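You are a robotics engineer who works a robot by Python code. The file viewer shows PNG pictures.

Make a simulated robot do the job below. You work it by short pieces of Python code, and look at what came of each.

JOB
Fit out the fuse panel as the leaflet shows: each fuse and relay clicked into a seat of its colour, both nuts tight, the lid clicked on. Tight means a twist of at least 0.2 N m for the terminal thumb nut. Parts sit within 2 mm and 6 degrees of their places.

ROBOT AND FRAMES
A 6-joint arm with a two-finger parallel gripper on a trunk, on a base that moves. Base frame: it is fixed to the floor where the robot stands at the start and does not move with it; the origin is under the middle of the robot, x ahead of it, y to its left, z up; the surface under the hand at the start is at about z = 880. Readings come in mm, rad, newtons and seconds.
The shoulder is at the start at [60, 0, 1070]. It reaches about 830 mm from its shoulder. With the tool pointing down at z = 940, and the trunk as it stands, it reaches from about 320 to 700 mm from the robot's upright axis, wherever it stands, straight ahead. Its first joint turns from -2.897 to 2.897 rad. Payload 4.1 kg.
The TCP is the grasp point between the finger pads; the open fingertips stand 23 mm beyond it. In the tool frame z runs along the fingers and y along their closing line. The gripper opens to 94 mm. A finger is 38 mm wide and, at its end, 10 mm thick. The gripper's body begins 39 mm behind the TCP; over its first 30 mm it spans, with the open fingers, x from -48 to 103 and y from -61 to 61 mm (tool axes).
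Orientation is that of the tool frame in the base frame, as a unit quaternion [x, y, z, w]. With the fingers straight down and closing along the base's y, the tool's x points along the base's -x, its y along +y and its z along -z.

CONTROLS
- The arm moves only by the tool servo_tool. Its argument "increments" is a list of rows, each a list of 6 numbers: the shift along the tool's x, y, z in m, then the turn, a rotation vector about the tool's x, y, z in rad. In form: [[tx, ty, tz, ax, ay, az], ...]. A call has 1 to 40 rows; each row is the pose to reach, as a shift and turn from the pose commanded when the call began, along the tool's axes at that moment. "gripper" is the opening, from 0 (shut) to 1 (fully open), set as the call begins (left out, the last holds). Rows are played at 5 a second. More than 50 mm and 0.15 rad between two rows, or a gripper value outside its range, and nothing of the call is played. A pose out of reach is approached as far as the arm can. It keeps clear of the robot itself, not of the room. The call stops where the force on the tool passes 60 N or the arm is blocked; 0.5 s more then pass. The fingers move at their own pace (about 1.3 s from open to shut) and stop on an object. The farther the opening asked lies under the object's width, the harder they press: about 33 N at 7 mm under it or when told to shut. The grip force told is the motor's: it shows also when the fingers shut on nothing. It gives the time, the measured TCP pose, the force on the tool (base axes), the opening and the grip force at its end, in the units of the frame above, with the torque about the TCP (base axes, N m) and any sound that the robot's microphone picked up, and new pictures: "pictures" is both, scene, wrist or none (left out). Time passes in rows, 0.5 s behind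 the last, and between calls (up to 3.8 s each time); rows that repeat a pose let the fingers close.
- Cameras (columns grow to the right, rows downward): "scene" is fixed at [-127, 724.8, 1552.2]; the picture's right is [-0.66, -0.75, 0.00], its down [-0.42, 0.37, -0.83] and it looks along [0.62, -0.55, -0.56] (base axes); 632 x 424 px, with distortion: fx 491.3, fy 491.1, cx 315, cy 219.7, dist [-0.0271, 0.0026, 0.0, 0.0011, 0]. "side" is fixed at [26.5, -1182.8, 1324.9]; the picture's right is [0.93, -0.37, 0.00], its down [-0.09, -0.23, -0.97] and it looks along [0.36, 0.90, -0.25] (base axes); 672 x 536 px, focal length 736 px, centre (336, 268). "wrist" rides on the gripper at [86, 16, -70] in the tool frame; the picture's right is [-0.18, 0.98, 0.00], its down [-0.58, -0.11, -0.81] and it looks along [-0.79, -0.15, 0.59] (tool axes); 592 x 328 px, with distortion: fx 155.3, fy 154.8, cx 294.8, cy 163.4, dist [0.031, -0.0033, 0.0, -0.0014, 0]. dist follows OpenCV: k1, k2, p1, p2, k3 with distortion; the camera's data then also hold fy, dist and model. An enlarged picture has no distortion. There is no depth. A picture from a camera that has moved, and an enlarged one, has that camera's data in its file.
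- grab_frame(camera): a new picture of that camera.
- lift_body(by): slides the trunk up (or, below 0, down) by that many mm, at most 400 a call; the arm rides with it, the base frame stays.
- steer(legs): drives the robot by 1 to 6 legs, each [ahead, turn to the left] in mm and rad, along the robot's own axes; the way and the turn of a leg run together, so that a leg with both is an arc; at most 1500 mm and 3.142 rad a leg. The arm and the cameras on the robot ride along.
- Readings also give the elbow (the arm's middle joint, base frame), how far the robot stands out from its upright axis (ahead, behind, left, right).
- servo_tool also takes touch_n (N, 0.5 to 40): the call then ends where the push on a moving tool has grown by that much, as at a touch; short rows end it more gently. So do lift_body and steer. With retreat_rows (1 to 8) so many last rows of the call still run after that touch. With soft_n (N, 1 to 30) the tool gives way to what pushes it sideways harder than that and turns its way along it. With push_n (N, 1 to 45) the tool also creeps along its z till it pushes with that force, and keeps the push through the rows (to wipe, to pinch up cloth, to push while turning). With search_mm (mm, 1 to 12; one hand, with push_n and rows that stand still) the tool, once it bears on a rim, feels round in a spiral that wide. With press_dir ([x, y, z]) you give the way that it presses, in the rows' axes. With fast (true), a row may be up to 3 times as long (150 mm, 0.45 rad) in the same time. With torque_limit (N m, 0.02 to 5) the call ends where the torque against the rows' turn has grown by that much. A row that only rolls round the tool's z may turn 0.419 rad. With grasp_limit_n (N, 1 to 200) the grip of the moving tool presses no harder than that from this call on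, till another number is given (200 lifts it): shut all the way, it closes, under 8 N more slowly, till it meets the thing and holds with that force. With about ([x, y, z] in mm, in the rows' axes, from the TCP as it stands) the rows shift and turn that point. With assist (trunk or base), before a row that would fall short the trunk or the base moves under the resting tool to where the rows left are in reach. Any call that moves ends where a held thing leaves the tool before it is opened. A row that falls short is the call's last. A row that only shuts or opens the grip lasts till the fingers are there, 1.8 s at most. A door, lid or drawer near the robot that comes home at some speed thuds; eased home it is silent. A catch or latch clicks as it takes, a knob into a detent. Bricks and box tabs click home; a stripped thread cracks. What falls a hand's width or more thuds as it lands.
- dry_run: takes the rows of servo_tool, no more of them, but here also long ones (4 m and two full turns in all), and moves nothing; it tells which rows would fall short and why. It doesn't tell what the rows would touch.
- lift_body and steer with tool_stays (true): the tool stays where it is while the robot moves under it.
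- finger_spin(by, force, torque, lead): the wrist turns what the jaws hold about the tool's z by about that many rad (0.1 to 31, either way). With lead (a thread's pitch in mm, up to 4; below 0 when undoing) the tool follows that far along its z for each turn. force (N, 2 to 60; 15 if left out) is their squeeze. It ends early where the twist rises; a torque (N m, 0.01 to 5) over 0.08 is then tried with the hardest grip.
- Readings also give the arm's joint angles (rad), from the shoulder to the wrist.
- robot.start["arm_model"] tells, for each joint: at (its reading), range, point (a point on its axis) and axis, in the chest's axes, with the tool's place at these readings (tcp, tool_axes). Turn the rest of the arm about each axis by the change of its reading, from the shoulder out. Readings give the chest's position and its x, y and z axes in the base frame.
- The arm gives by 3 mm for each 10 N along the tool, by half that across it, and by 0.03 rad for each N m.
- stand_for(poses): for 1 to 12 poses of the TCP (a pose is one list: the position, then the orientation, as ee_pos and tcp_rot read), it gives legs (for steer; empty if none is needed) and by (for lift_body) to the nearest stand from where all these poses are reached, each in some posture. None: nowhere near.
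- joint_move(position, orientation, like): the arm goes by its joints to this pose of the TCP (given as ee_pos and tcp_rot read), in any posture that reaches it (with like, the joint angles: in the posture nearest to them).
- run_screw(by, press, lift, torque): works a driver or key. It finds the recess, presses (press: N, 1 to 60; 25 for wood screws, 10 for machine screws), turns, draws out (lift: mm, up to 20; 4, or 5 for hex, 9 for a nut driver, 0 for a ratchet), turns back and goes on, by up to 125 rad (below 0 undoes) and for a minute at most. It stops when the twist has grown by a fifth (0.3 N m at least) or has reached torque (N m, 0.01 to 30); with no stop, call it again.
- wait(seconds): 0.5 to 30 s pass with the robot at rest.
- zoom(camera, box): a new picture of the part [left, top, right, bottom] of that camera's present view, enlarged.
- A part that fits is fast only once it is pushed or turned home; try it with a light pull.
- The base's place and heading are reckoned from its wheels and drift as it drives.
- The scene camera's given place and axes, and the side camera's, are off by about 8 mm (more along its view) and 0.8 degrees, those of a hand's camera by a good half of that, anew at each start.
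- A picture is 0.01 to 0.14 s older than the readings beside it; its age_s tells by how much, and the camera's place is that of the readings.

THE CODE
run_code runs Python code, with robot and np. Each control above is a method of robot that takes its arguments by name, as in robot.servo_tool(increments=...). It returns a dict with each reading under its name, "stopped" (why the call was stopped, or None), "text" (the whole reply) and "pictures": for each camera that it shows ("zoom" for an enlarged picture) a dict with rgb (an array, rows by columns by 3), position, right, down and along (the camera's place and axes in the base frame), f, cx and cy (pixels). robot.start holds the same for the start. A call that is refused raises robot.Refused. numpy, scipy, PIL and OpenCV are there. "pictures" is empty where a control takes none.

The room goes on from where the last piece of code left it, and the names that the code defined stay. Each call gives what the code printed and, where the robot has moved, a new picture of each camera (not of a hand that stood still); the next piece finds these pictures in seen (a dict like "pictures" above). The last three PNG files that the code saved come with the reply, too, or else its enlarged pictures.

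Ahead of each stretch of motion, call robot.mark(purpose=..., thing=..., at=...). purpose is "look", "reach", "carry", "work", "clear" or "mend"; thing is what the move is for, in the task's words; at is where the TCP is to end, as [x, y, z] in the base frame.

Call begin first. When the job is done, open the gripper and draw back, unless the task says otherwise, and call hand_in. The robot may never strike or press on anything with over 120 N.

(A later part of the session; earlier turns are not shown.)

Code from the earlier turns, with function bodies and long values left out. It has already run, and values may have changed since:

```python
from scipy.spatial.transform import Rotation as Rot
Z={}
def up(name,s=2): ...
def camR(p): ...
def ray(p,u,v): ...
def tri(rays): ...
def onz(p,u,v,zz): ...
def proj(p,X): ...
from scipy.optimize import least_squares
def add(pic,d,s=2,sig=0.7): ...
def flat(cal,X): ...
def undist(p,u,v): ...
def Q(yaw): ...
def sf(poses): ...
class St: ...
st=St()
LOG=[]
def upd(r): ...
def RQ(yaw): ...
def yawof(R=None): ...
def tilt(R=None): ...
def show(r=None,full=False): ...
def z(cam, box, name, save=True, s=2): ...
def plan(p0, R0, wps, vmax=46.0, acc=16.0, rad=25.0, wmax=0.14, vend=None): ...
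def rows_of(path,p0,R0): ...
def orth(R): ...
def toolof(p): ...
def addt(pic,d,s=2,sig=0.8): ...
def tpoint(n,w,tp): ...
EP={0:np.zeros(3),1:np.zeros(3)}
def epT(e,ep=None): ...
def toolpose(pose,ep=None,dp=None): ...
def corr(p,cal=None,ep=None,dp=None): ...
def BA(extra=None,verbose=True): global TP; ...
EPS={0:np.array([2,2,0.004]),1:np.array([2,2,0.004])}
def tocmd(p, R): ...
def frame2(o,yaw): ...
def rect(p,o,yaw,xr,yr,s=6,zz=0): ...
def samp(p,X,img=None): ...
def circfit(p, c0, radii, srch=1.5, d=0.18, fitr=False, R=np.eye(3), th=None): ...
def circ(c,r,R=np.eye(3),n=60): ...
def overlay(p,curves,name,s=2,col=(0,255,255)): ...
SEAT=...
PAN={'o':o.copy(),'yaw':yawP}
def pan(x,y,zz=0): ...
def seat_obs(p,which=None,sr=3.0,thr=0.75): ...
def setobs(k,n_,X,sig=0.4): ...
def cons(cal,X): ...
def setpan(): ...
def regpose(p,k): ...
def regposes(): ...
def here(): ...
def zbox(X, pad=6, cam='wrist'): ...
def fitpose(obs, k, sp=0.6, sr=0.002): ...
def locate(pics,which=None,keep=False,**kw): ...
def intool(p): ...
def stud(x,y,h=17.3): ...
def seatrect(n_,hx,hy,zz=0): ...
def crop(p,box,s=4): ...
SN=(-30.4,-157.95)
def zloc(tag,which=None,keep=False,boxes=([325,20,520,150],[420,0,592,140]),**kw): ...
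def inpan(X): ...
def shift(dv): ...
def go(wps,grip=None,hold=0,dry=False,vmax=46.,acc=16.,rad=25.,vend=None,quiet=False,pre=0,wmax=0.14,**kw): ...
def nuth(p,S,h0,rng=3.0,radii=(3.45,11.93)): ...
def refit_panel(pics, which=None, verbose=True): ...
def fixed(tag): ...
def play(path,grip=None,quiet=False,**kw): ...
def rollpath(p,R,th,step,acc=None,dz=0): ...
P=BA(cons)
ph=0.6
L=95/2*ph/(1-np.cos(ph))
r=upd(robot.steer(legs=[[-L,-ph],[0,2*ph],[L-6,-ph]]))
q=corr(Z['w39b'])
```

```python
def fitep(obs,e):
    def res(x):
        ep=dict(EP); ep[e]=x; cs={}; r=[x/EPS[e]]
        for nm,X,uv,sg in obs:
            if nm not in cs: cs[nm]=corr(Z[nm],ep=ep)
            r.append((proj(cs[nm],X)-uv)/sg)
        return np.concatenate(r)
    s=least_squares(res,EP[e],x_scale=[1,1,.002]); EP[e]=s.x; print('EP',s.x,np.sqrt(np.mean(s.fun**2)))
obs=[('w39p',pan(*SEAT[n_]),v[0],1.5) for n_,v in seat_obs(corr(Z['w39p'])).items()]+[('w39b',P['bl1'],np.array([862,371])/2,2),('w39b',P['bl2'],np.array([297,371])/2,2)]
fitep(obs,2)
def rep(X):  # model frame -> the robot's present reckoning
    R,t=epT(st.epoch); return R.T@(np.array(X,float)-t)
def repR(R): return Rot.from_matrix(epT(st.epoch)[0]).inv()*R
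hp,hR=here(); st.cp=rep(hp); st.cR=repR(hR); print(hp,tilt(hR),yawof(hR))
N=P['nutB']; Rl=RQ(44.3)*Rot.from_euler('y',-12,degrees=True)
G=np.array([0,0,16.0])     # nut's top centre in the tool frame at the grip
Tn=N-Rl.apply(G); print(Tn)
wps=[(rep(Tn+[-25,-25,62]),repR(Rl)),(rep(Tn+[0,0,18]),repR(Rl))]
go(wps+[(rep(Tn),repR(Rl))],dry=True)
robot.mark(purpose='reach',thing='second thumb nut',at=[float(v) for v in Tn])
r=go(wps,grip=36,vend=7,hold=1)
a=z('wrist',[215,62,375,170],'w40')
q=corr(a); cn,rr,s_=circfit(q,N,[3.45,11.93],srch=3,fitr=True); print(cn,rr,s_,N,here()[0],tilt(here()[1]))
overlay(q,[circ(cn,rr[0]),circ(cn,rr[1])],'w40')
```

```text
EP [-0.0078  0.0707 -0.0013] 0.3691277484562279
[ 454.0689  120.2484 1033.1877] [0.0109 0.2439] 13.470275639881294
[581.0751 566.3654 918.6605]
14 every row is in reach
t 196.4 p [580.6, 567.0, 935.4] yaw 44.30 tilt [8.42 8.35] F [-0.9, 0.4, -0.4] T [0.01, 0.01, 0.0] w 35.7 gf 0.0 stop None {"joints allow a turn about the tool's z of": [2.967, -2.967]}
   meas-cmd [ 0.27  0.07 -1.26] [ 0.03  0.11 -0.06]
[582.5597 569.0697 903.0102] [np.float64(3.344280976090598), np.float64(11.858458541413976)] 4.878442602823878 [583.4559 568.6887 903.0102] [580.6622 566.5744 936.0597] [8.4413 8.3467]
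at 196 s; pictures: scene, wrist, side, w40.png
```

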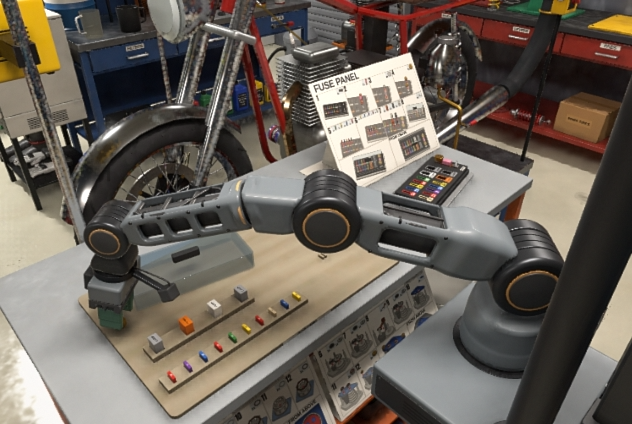

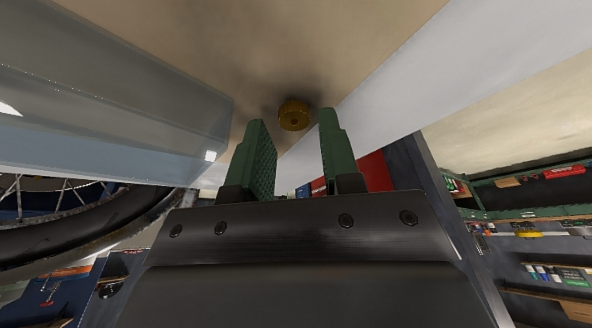

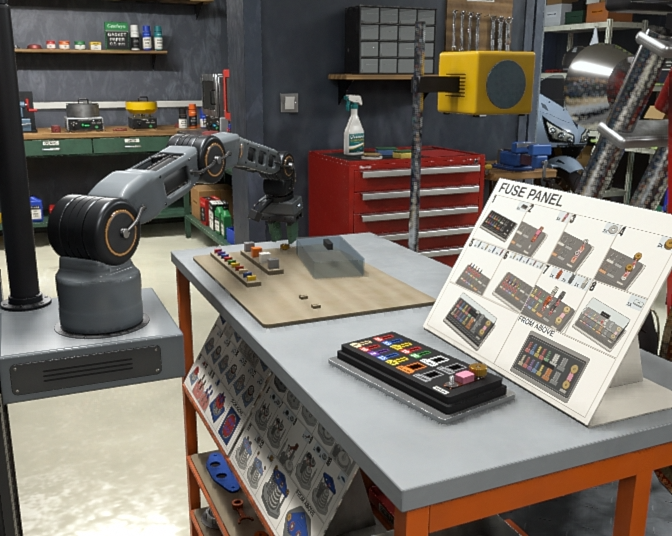

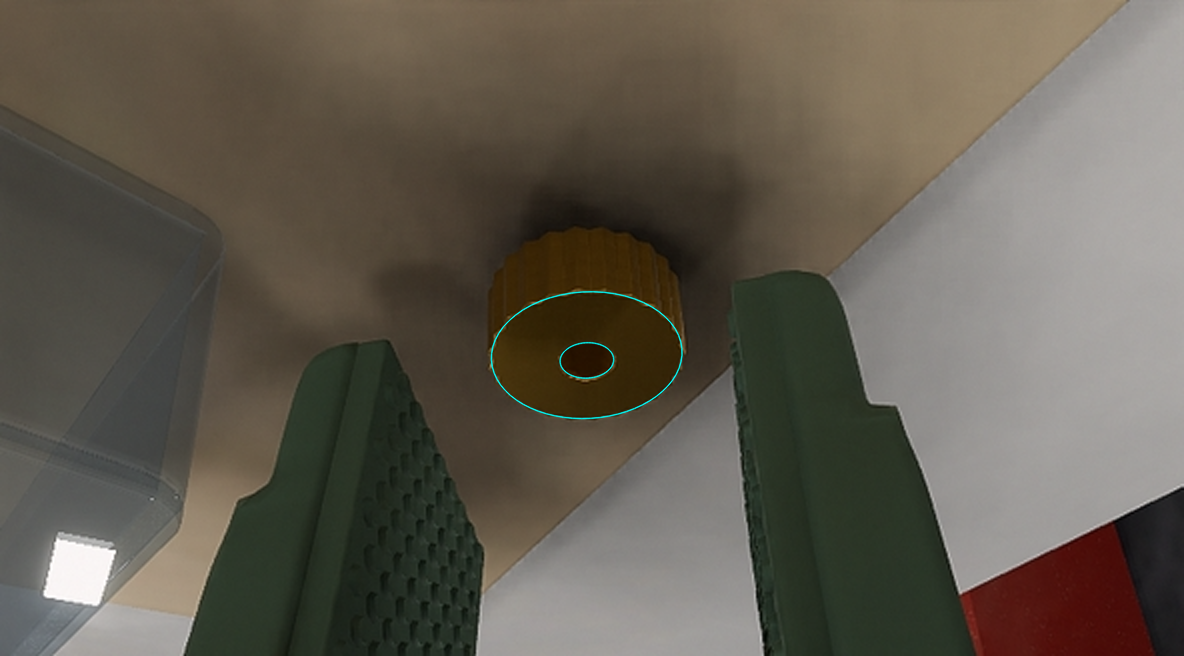

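```python
e=cn-Rl.apply(G)-here()[0]
r=go([(shift([e[0],e[1],-7]),st.cR),(shift(e),st.cR)],vmax=6,acc=3,rad=2,grip=32)
r=go([(st.cp,st.cR)],grip=0,grasp_limit_n=20)
a=z('wrist',[235,80,355,166],'w41',save=False); hp,hR=here(); q=corr(a); cn2,rr,s_=circfit(q,cn,[3.45,11.93],srch=2,fitr=True)
nT=hR.inv().apply(cn2-hp); nR=hR.inv().as_matrix(); print(nT,rr,s_)
Rl2=RQ(PAN['yaw'])*Rot.from_euler('y',-12,degrees=True)
T=pan(*SN,17+4.5+13.8)-Rl2.apply(nT)
robot.mark(purpose='carry',thing='second thumb nut',at=[float(T[0]),float(T[1]),float(T[2]-12)])
if 20<st.w<26:
    r=go([(st.cp+[-6,-6,60],st.cR),(rep([T[0],T[1],980]),repR(Rl2)),(rep(T),repR(Rl2))],rad=20,vend=6,vmax=42,acc=10,hold=2)
    zloc('w42',sp=1.0)
    a=z('wrist',[235,80,355,166],'w42'); q=intool(a); h=circfit(q,nT,[3.45,11.93],srch=2,fitr=True,R=nR); print(h)
    hp,hR=here(); H1=hp+hR.apply(h[0]); ax=hR.apply(nR[:,2]); print('in panel frame',inpan(H1),yawof(hR),'nut tilt',np.degrees(ax[:2]))
    overlay(corr(a),stud(*SN,17)+[circ(H1,3.45),circ(H1,11.95)],'w42')
    a=z('side',[400,310,512,399],'sd42')
```

```text
t 197.7 p [580.1, 567.5, 918.9] yaw 44.29 tilt [8.31 8.31] F [0.8, -0.1, 0.3] T [0.02, 0.03, 0.03] w 31.5 gf 0.0 stop None {"joints allow a turn about the tool's z of": [2.967, -2.967]}
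   meas-cmd [ 0.25  0.4  -0.36] [-0.02  0.22 -0.05]
t 198.9 p [580.0, 565.9, 918.2] yaw 44.31 tilt [8.36 8.2 ] F [-0.1, -0.5, 0.9] T [-0.03, 0.0, -0.01] w 23.8 gf 19.9 stop None {'mean force': [0.06, -0.01, 0.15], "joints allow a turn about the tool's z of": [2.967, -2.967]}
   meas-cmd [ 0.15 -1.2  -1.06] [-0.12  0.17 -0.06]
[ 1.4146  0.0322 15.6975] [np.float64(3.389149135205301), np.float64(11.885772986185621)] 4.158690106280327
t 202.8 p [548.2, 62.1, 980.2] yaw 28.66 tilt [10.64  5.78] F [0.2, -2.0, 0.5] T [0.07, 0.02, 0.02] w 7.7 gf 0.0 stop stopped in row 17: the held thing left the tool; the commanded pose is now the measured one {"joints allow a turn about the tool's z of": [3.665, -2.269], 'stopped in row 17': 'the held thing left the tool; the commanded pose is now the measured one'}
   meas-cmd [0. 0. 0.] [0. 0. 0.]
no seats seen
(array([ 0.1094,  1.0259, 15.9698]), [np.float64(3.1444383655714216), np.float64(11.576023950003515)], np.float64(3.2464670591697615))
in panel frame [106.5683 259.2471  52.6513] 28.519917082730796 nut tilt [-0.3859 -0.0981]
at 203 s; pictures: scene, wrist, side, w42.png, sd42.png
```

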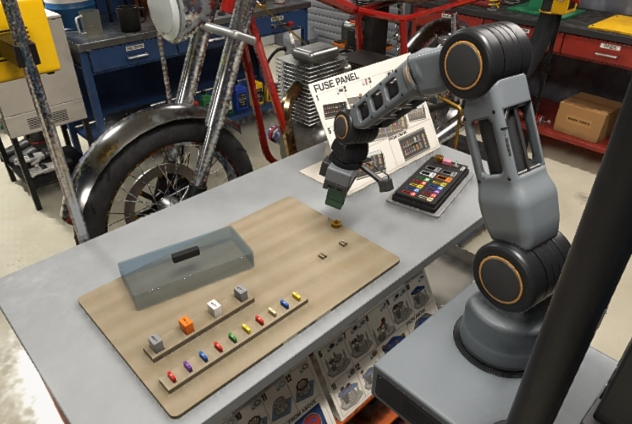

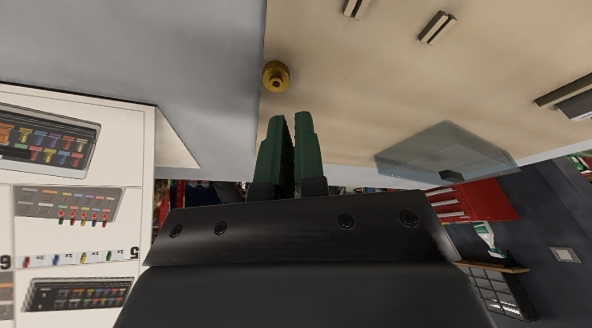

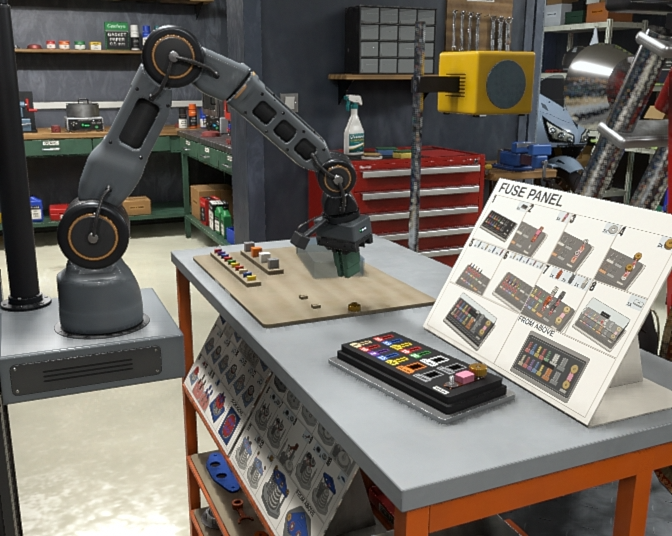

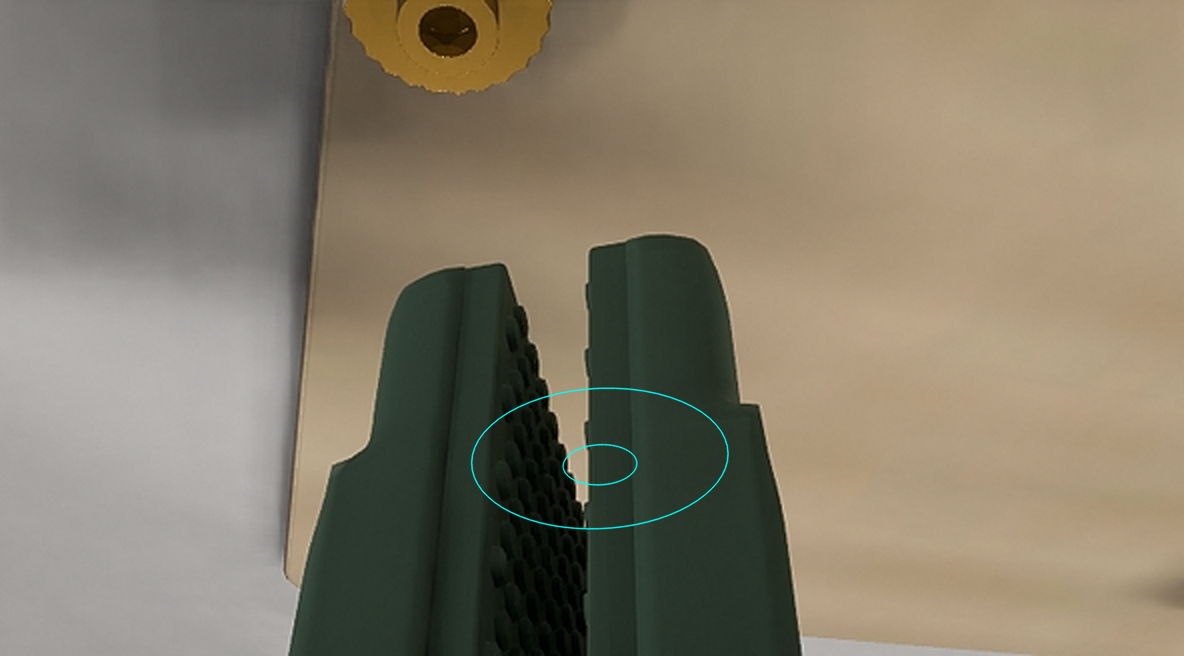

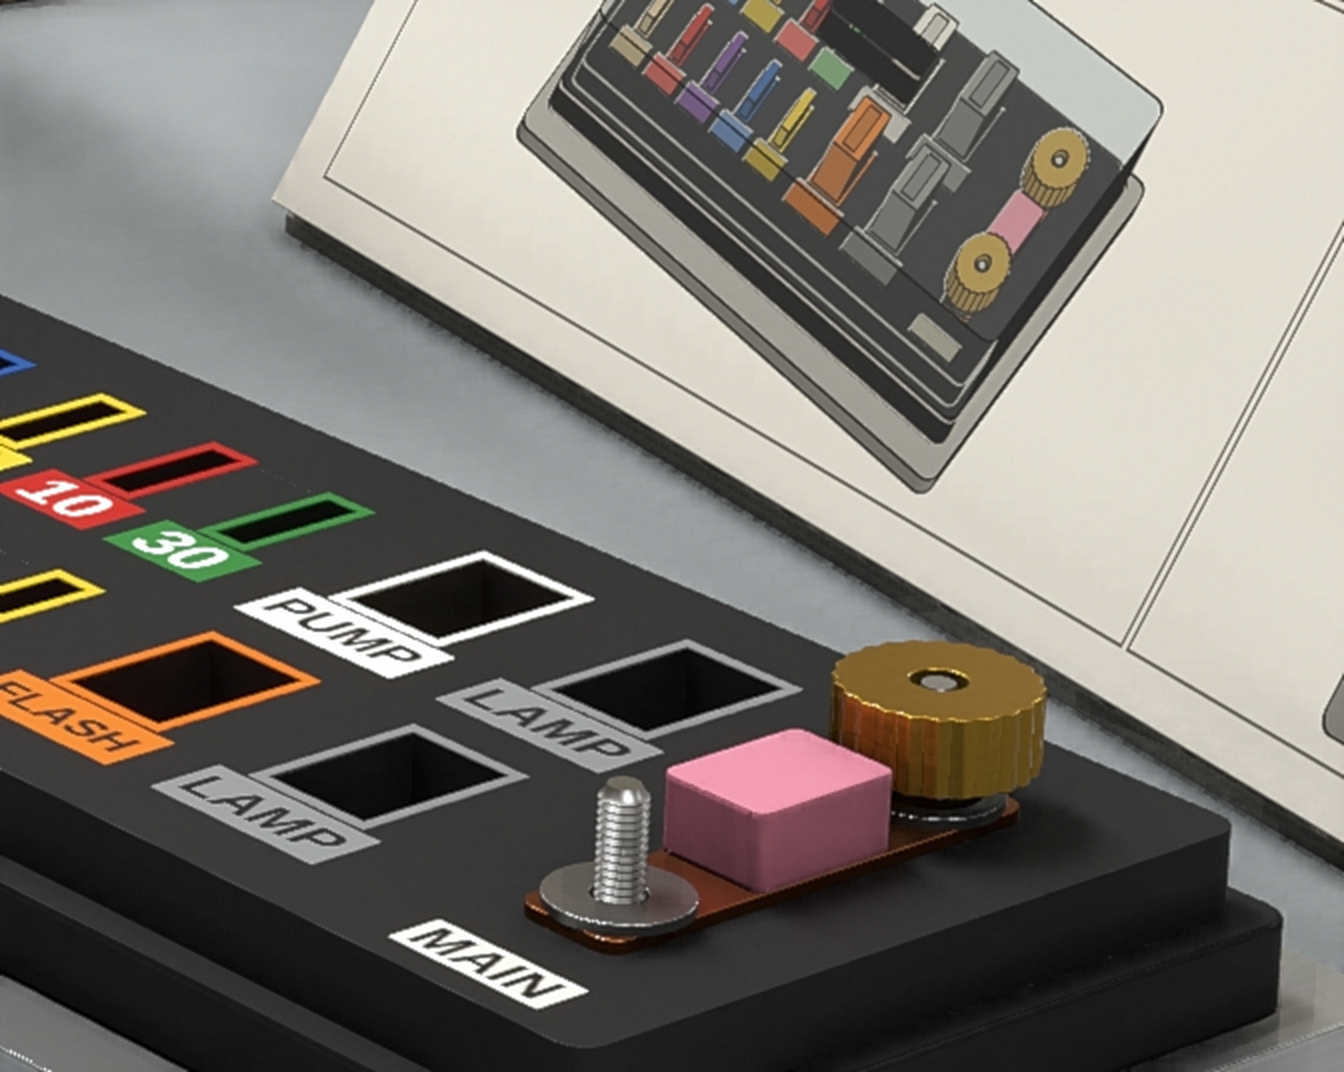

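```python
print(LOG[-1]['text'][-260:])
a=z('wrist',[230,45,340,106],'w43'); b=z('side',[315,275,395,339],'sd43'); c=z('scene',[300,195,375,245],'sc43')
for k,uvs in [('sd8',[(937,212),(806,208),(790,303),(458,292)]),('sd_grip',[(1038,512),(985,570)])]:
    pt,Rt=toolpose(Z[k]['pose']); q=corr(Z[k])
    for u,v in uvs:
        o_,d_=ray(q,u/2,v/2); o_=Rt.T@(o_-pt); d_=Rt.T@d_; print(k,(u,v),[(o_+d_*(yy-o_[1])/d_[1]).round(1) for yy in (-15,-48)])
zb=P['wA'][2]-1.6; print(zb)
```

```text
0.031]
stands out: [546.0, 259.0, 275.0, 268.0]
chest position: [40.4, 94.3, 1070.6]
chest axes: [[0.9995, 0.0314, 0.0], [-0.0314, 0.9995, 0.0006], [0.0, -0.0006, 1.0]]
stopped in row 17: the held thing left the tool; the commanded pose is now the measured one
sd8 (937, 212) [array([-47.6, -15. , -47.1]), array([-48.7, -48. , -55.5])]
sd8 (806, 208) [array([-26.8, -15. , -47. ]), array([-28.4, -48. , -55.4])]
sd8 (790, 303) [array([-24.6, -15. , -31.3]), array([-26.2, -48. , -40.1])]
sd8 (458, 292) [array([ 28.6, -15. , -31.2]), array([ 25.6, -48. , -40. ])]
sd_grip (1038, 512) [array([-47., -15., -46.]), array([-34.3, -48. , -48.1])]
sd_grip (985, 570) [array([-37.7, -15. , -36.8]), array([-25.3, -48. , -39.2])]
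889.0926714002651
at 203 s; pictures: w43.png, sd43.png, sc43.png
```

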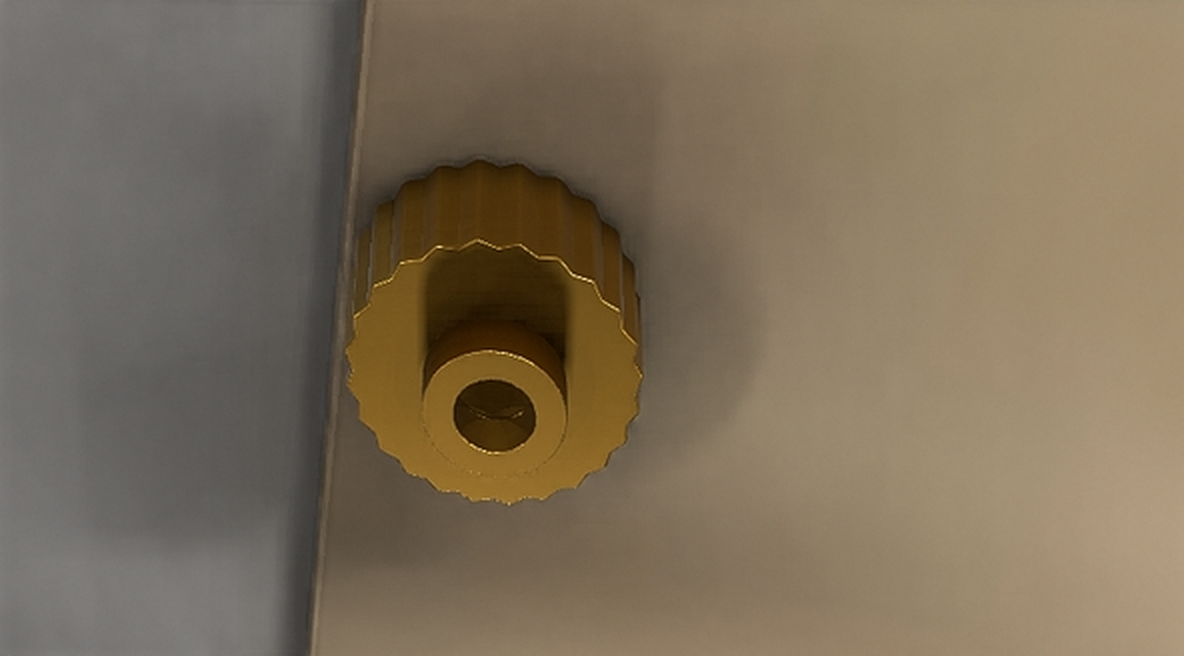

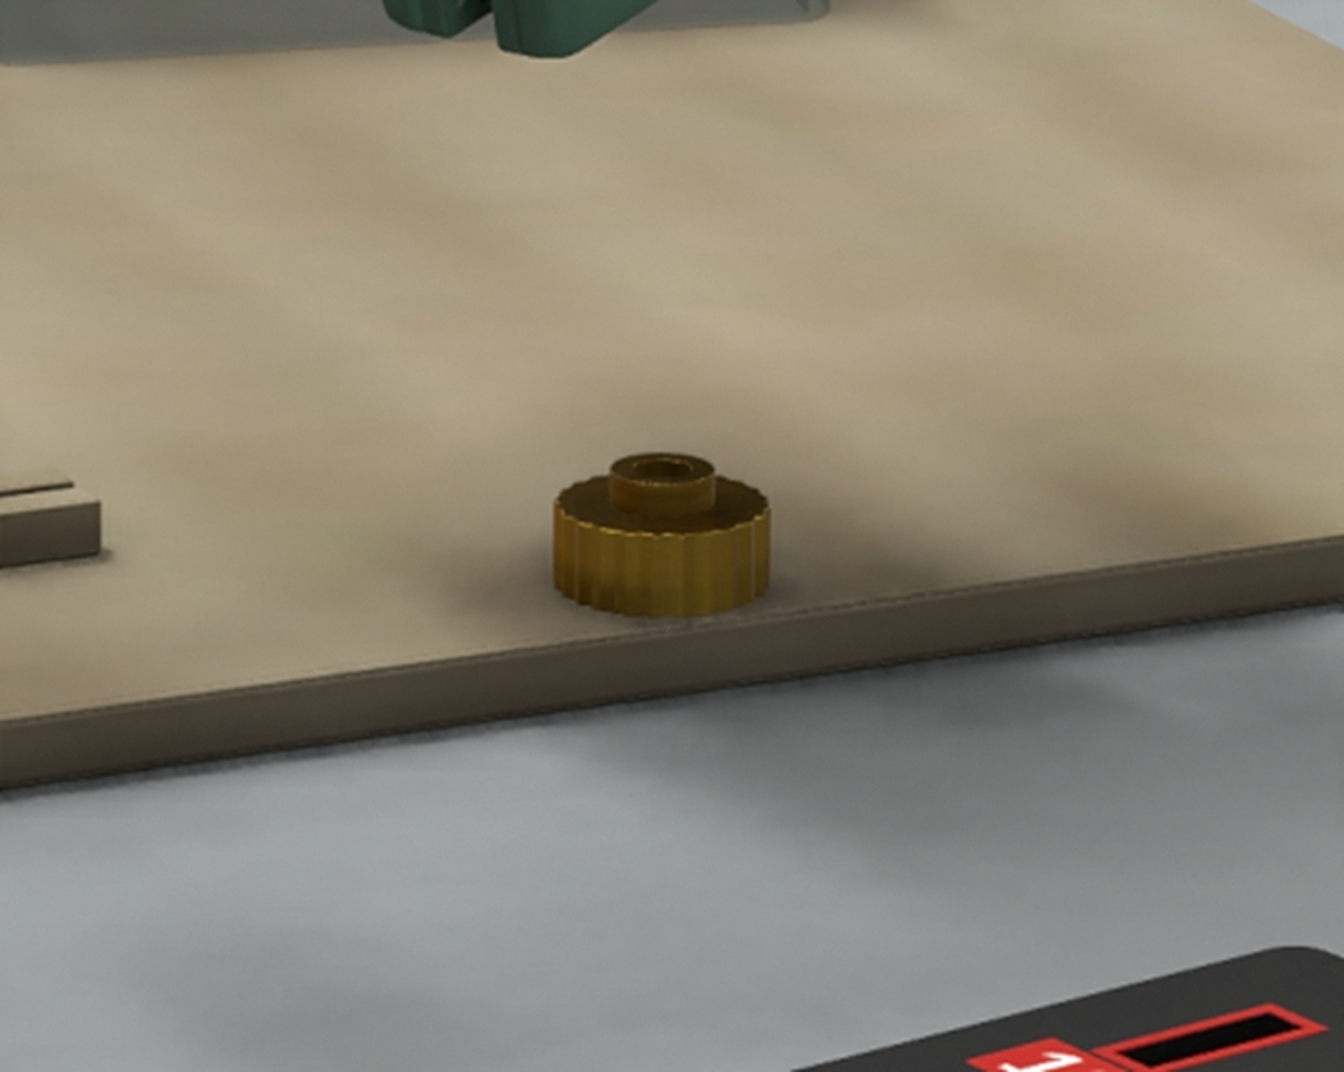

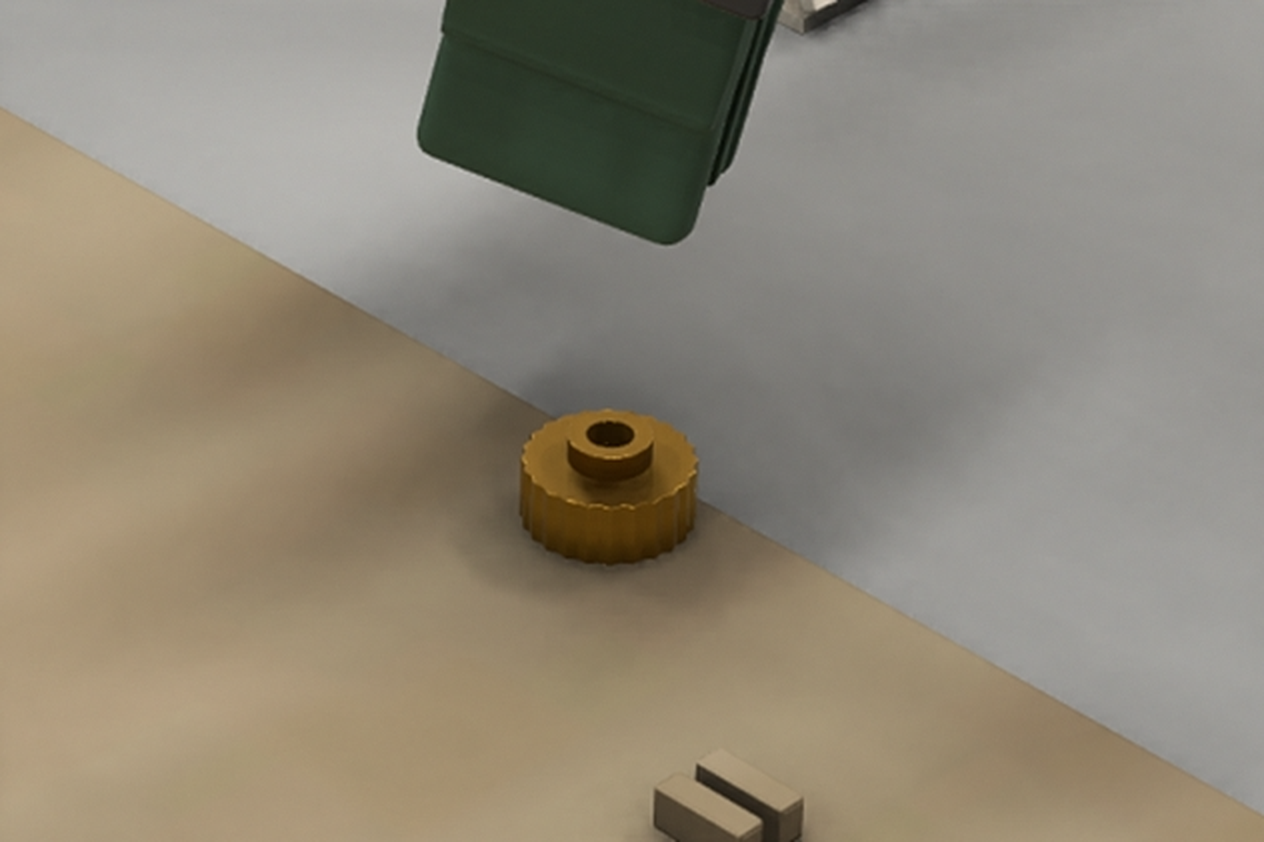

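```python
Nc,err=tri([ray(corr(Z['w43']),495/2,416/2),ray(corr(Z['sd43']),662/2,467/2),ray(corr(Z['sc43']),610/2,434/2)]); print(Nc,err)
def RA(yaw,al): return RQ(yaw)*Rot.from_euler('y',al,degrees=True)
def gog(G,wps,grip=None,hold=0,dry=False,vmax=30.,acc=10.,rad=8.,vend=None,wmax=0.13,**kw):
    # waypoints (commanded frame) for the tool point G
    G=np.array(G,float); path=plan(st.cp+st.cR.apply(G),st.cR,wps,vmax,acc,rad,wmax=wmax*46/vmax,vend=vend)
    path=[(p-R.apply(G),R) for p,R in path]; path+=[path[-1]]*hold
    if dry: print(len(path),robot.dry_run(increments=rows_of(path,st.cp,st.cR))['text']); return
    return play(path,grip=grip,**kw)
Gc=np.array([-15.9,0,20.0]); yF=92.4
Nr=np.array([Nc[0],Nc[1],zb+5.0])
st.cp=st.p.copy(); st.cR=st.R
wps=[(rep(Nr+[0,0,24]),repR(RA(yF,64)))]
gog(Gc,wps+[(rep(Nr),repR(RA(yF,64)))],dry=True)
robot.mark(purpose='mend',thing='second thumb nut',at=[float(v) for v in Nr-RA(yF,64).apply(Gc)])
```

```text
[556.3714  49.8796 903.3853] [np.float64(0.6192952072365687), np.float64(0.3027462919942872), np.float64(0.40197097515513974)]
17 every row is in reach
at 203 s; pictures: scene, wrist, side
```

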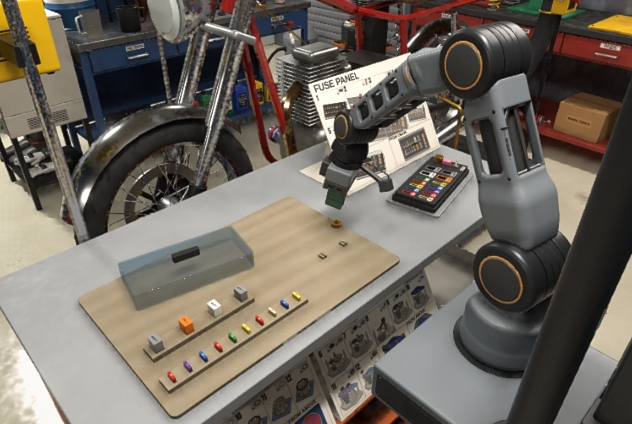

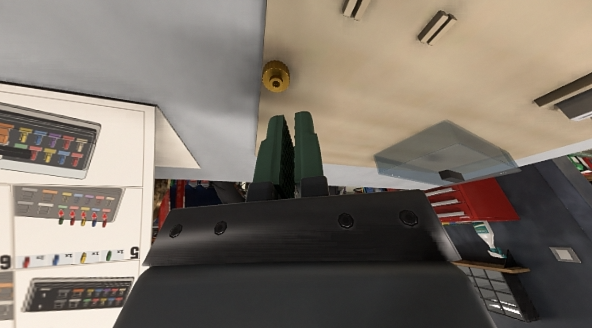

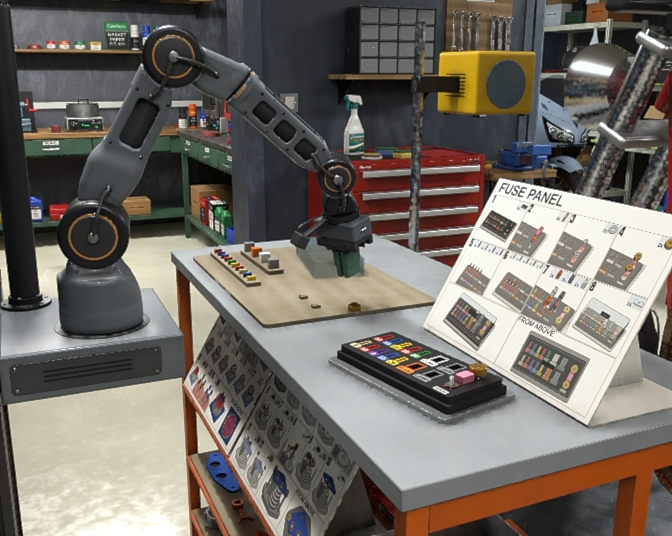

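```python
r=gog(Gc,wps,grip=34,hold=1,vend=6)
a=z('wrist',[235,90,355,175],'w44'); b=z('side',[305,250,405,330],'sd44'); c=z('scene',[270,165,375,240],'sc44')
hp,hR=here(); print(hp+hR.apply(Gc),Nr)
q=corr(a); cn,rr,s_=circfit(q,Nc,[3.45,6.0],srch=3,fitr=True); print(cn,rr,s_); overlay(q,[circ(cn,3.45),circ(cn,6),circ(cn-[0,0,4],12)],'w44')
```

```text
t 206.7 p [555.7, 63.5, 940.8] yaw 92.09 tilt [  2.2  -51.37] F [0.0, 0.2, -1.1] T [0.02, 0.0, 0.01] w 33.7 gf 0.0 stop None {"joints allow a turn about the tool's z of": [3.491, -2.269]}
   q6 -0.62
[554.6393  51.9765 917.901 ] [556.3714  49.8796 894.0927]
[555.9947  49.4955 903.3853] [np.float64(3.401865634022576), np.float64(5.864459183166906)] 8.738189539087983
at 207 s; pictures: scene, wrist, side, sd44.png, sc44.png, w44.png
```

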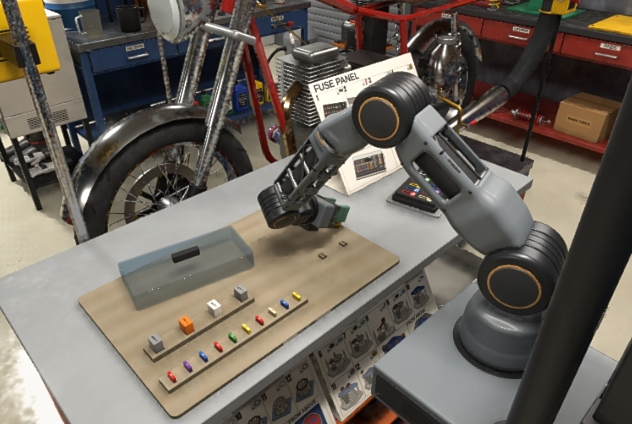

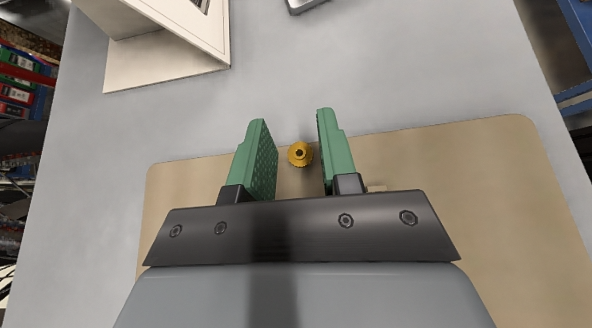

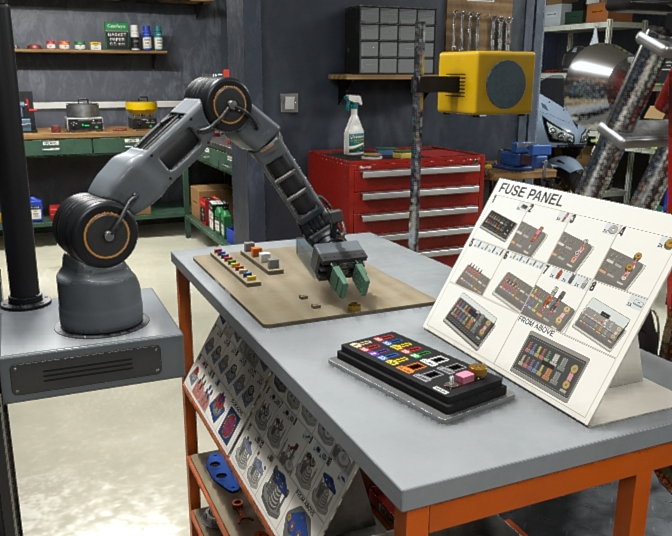

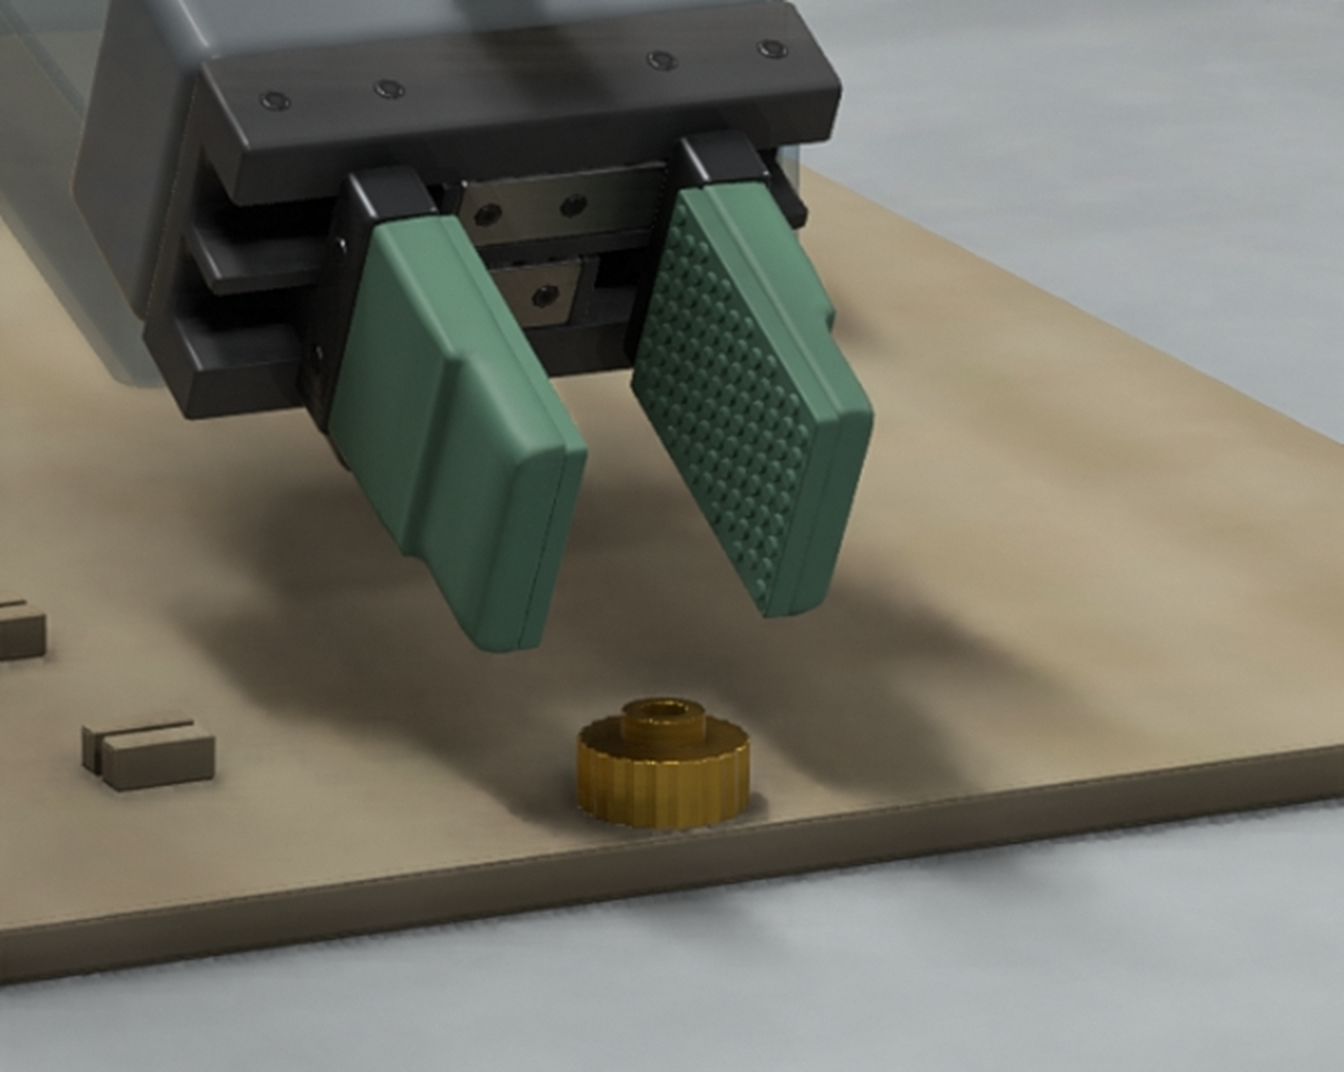

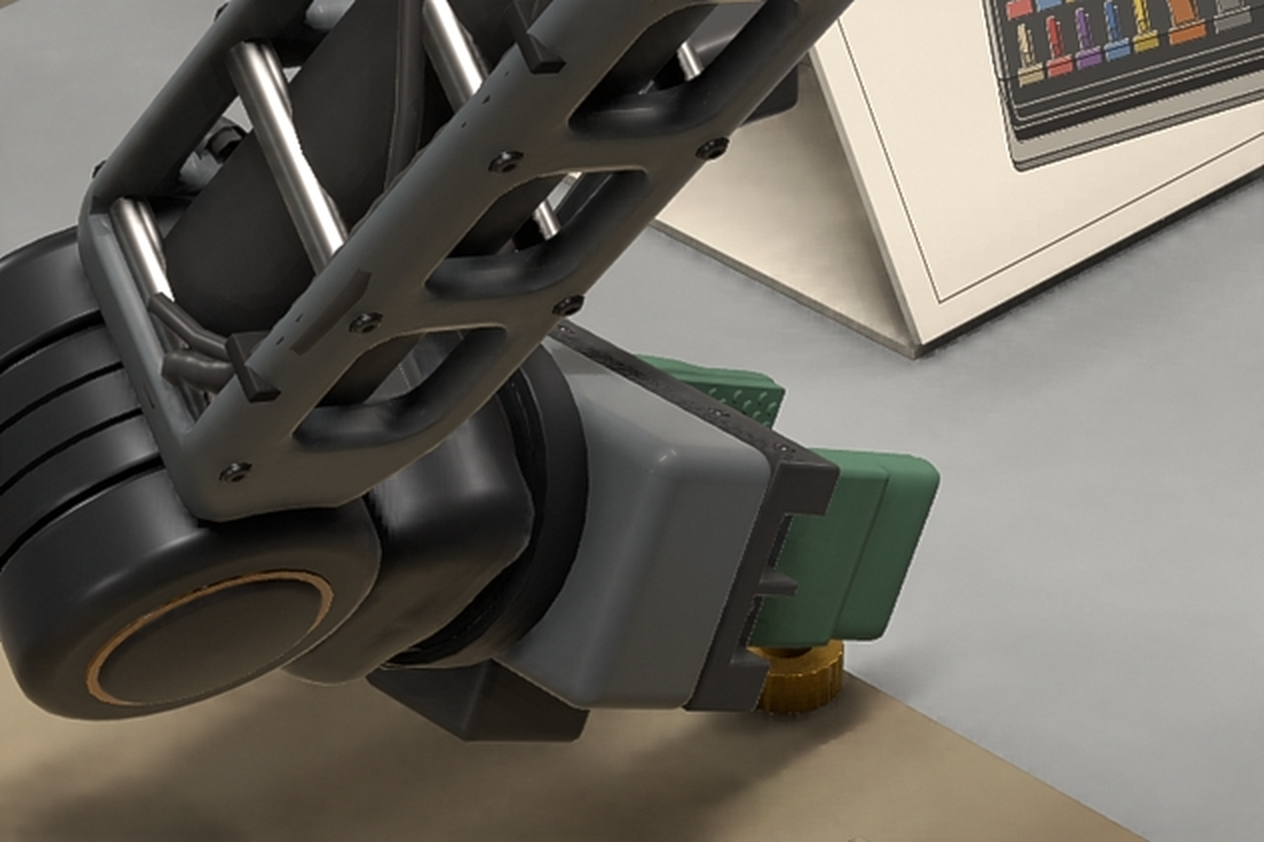

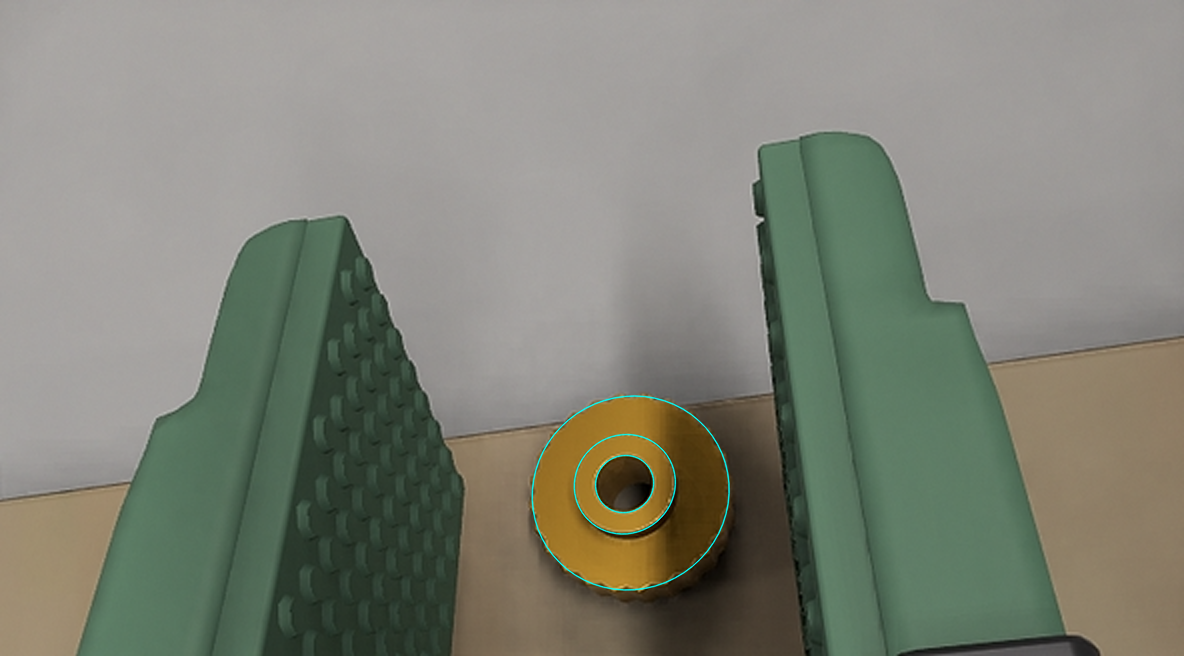

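```python
Nr=np.array([cn[0],cn[1],zb+5.2]); e=Nr-(hp+hR.apply(Gc)); print(e)
r=go([(shift([e[0],e[1],-12]),st.cR),(shift(e),st.cR)],vmax=5,acc=3,vend=2,rad=3,touch_n=3)
hp,hR=here(); print(hp+hR.apply(Gc)-Nr,'corner',hp+hR.apply([-19,0,23])-[cn[0],cn[1],zb])
a=z('wrist',[235,90,355,175],'w45'); b=z('side',[305,250,405,330],'sd45')
q=corr(a); cn2,rr,s_=circfit(q,cn,[3.45,6.0],srch=2,fitr=True); print(cn2,rr,s_, hR.inv().apply(cn2-[0,0,9]-hp))
```

```text
[  1.3554  -2.4811 -23.6084]
t 208.4 p [555.4, 60.7, 917.8] yaw 92.09 tilt [  2.2  -51.37] F [0.4, 0.2, -0.1] T [0.0, 0.02, 0.01] w 33.7 gf 0.1 stop None {"joints allow a turn about the tool's z of": [3.491, -2.269]}
   meas-cmd [-1.8   1.77  0.26] [ 0.2  -0.13 -0.1 ]
[0.2792 0.0749 0.3004] corner [ 0.341  -1.2447  1.3937]
[555.964   49.8639 903.3853] [np.float64(3.413604340736082), np.float64(5.885068030714383)] 8.8840051802198 [-16.2207   0.2988  19.8176]
at 208 s; pictures: scene, wrist, side, w45.png, sd45.png
```

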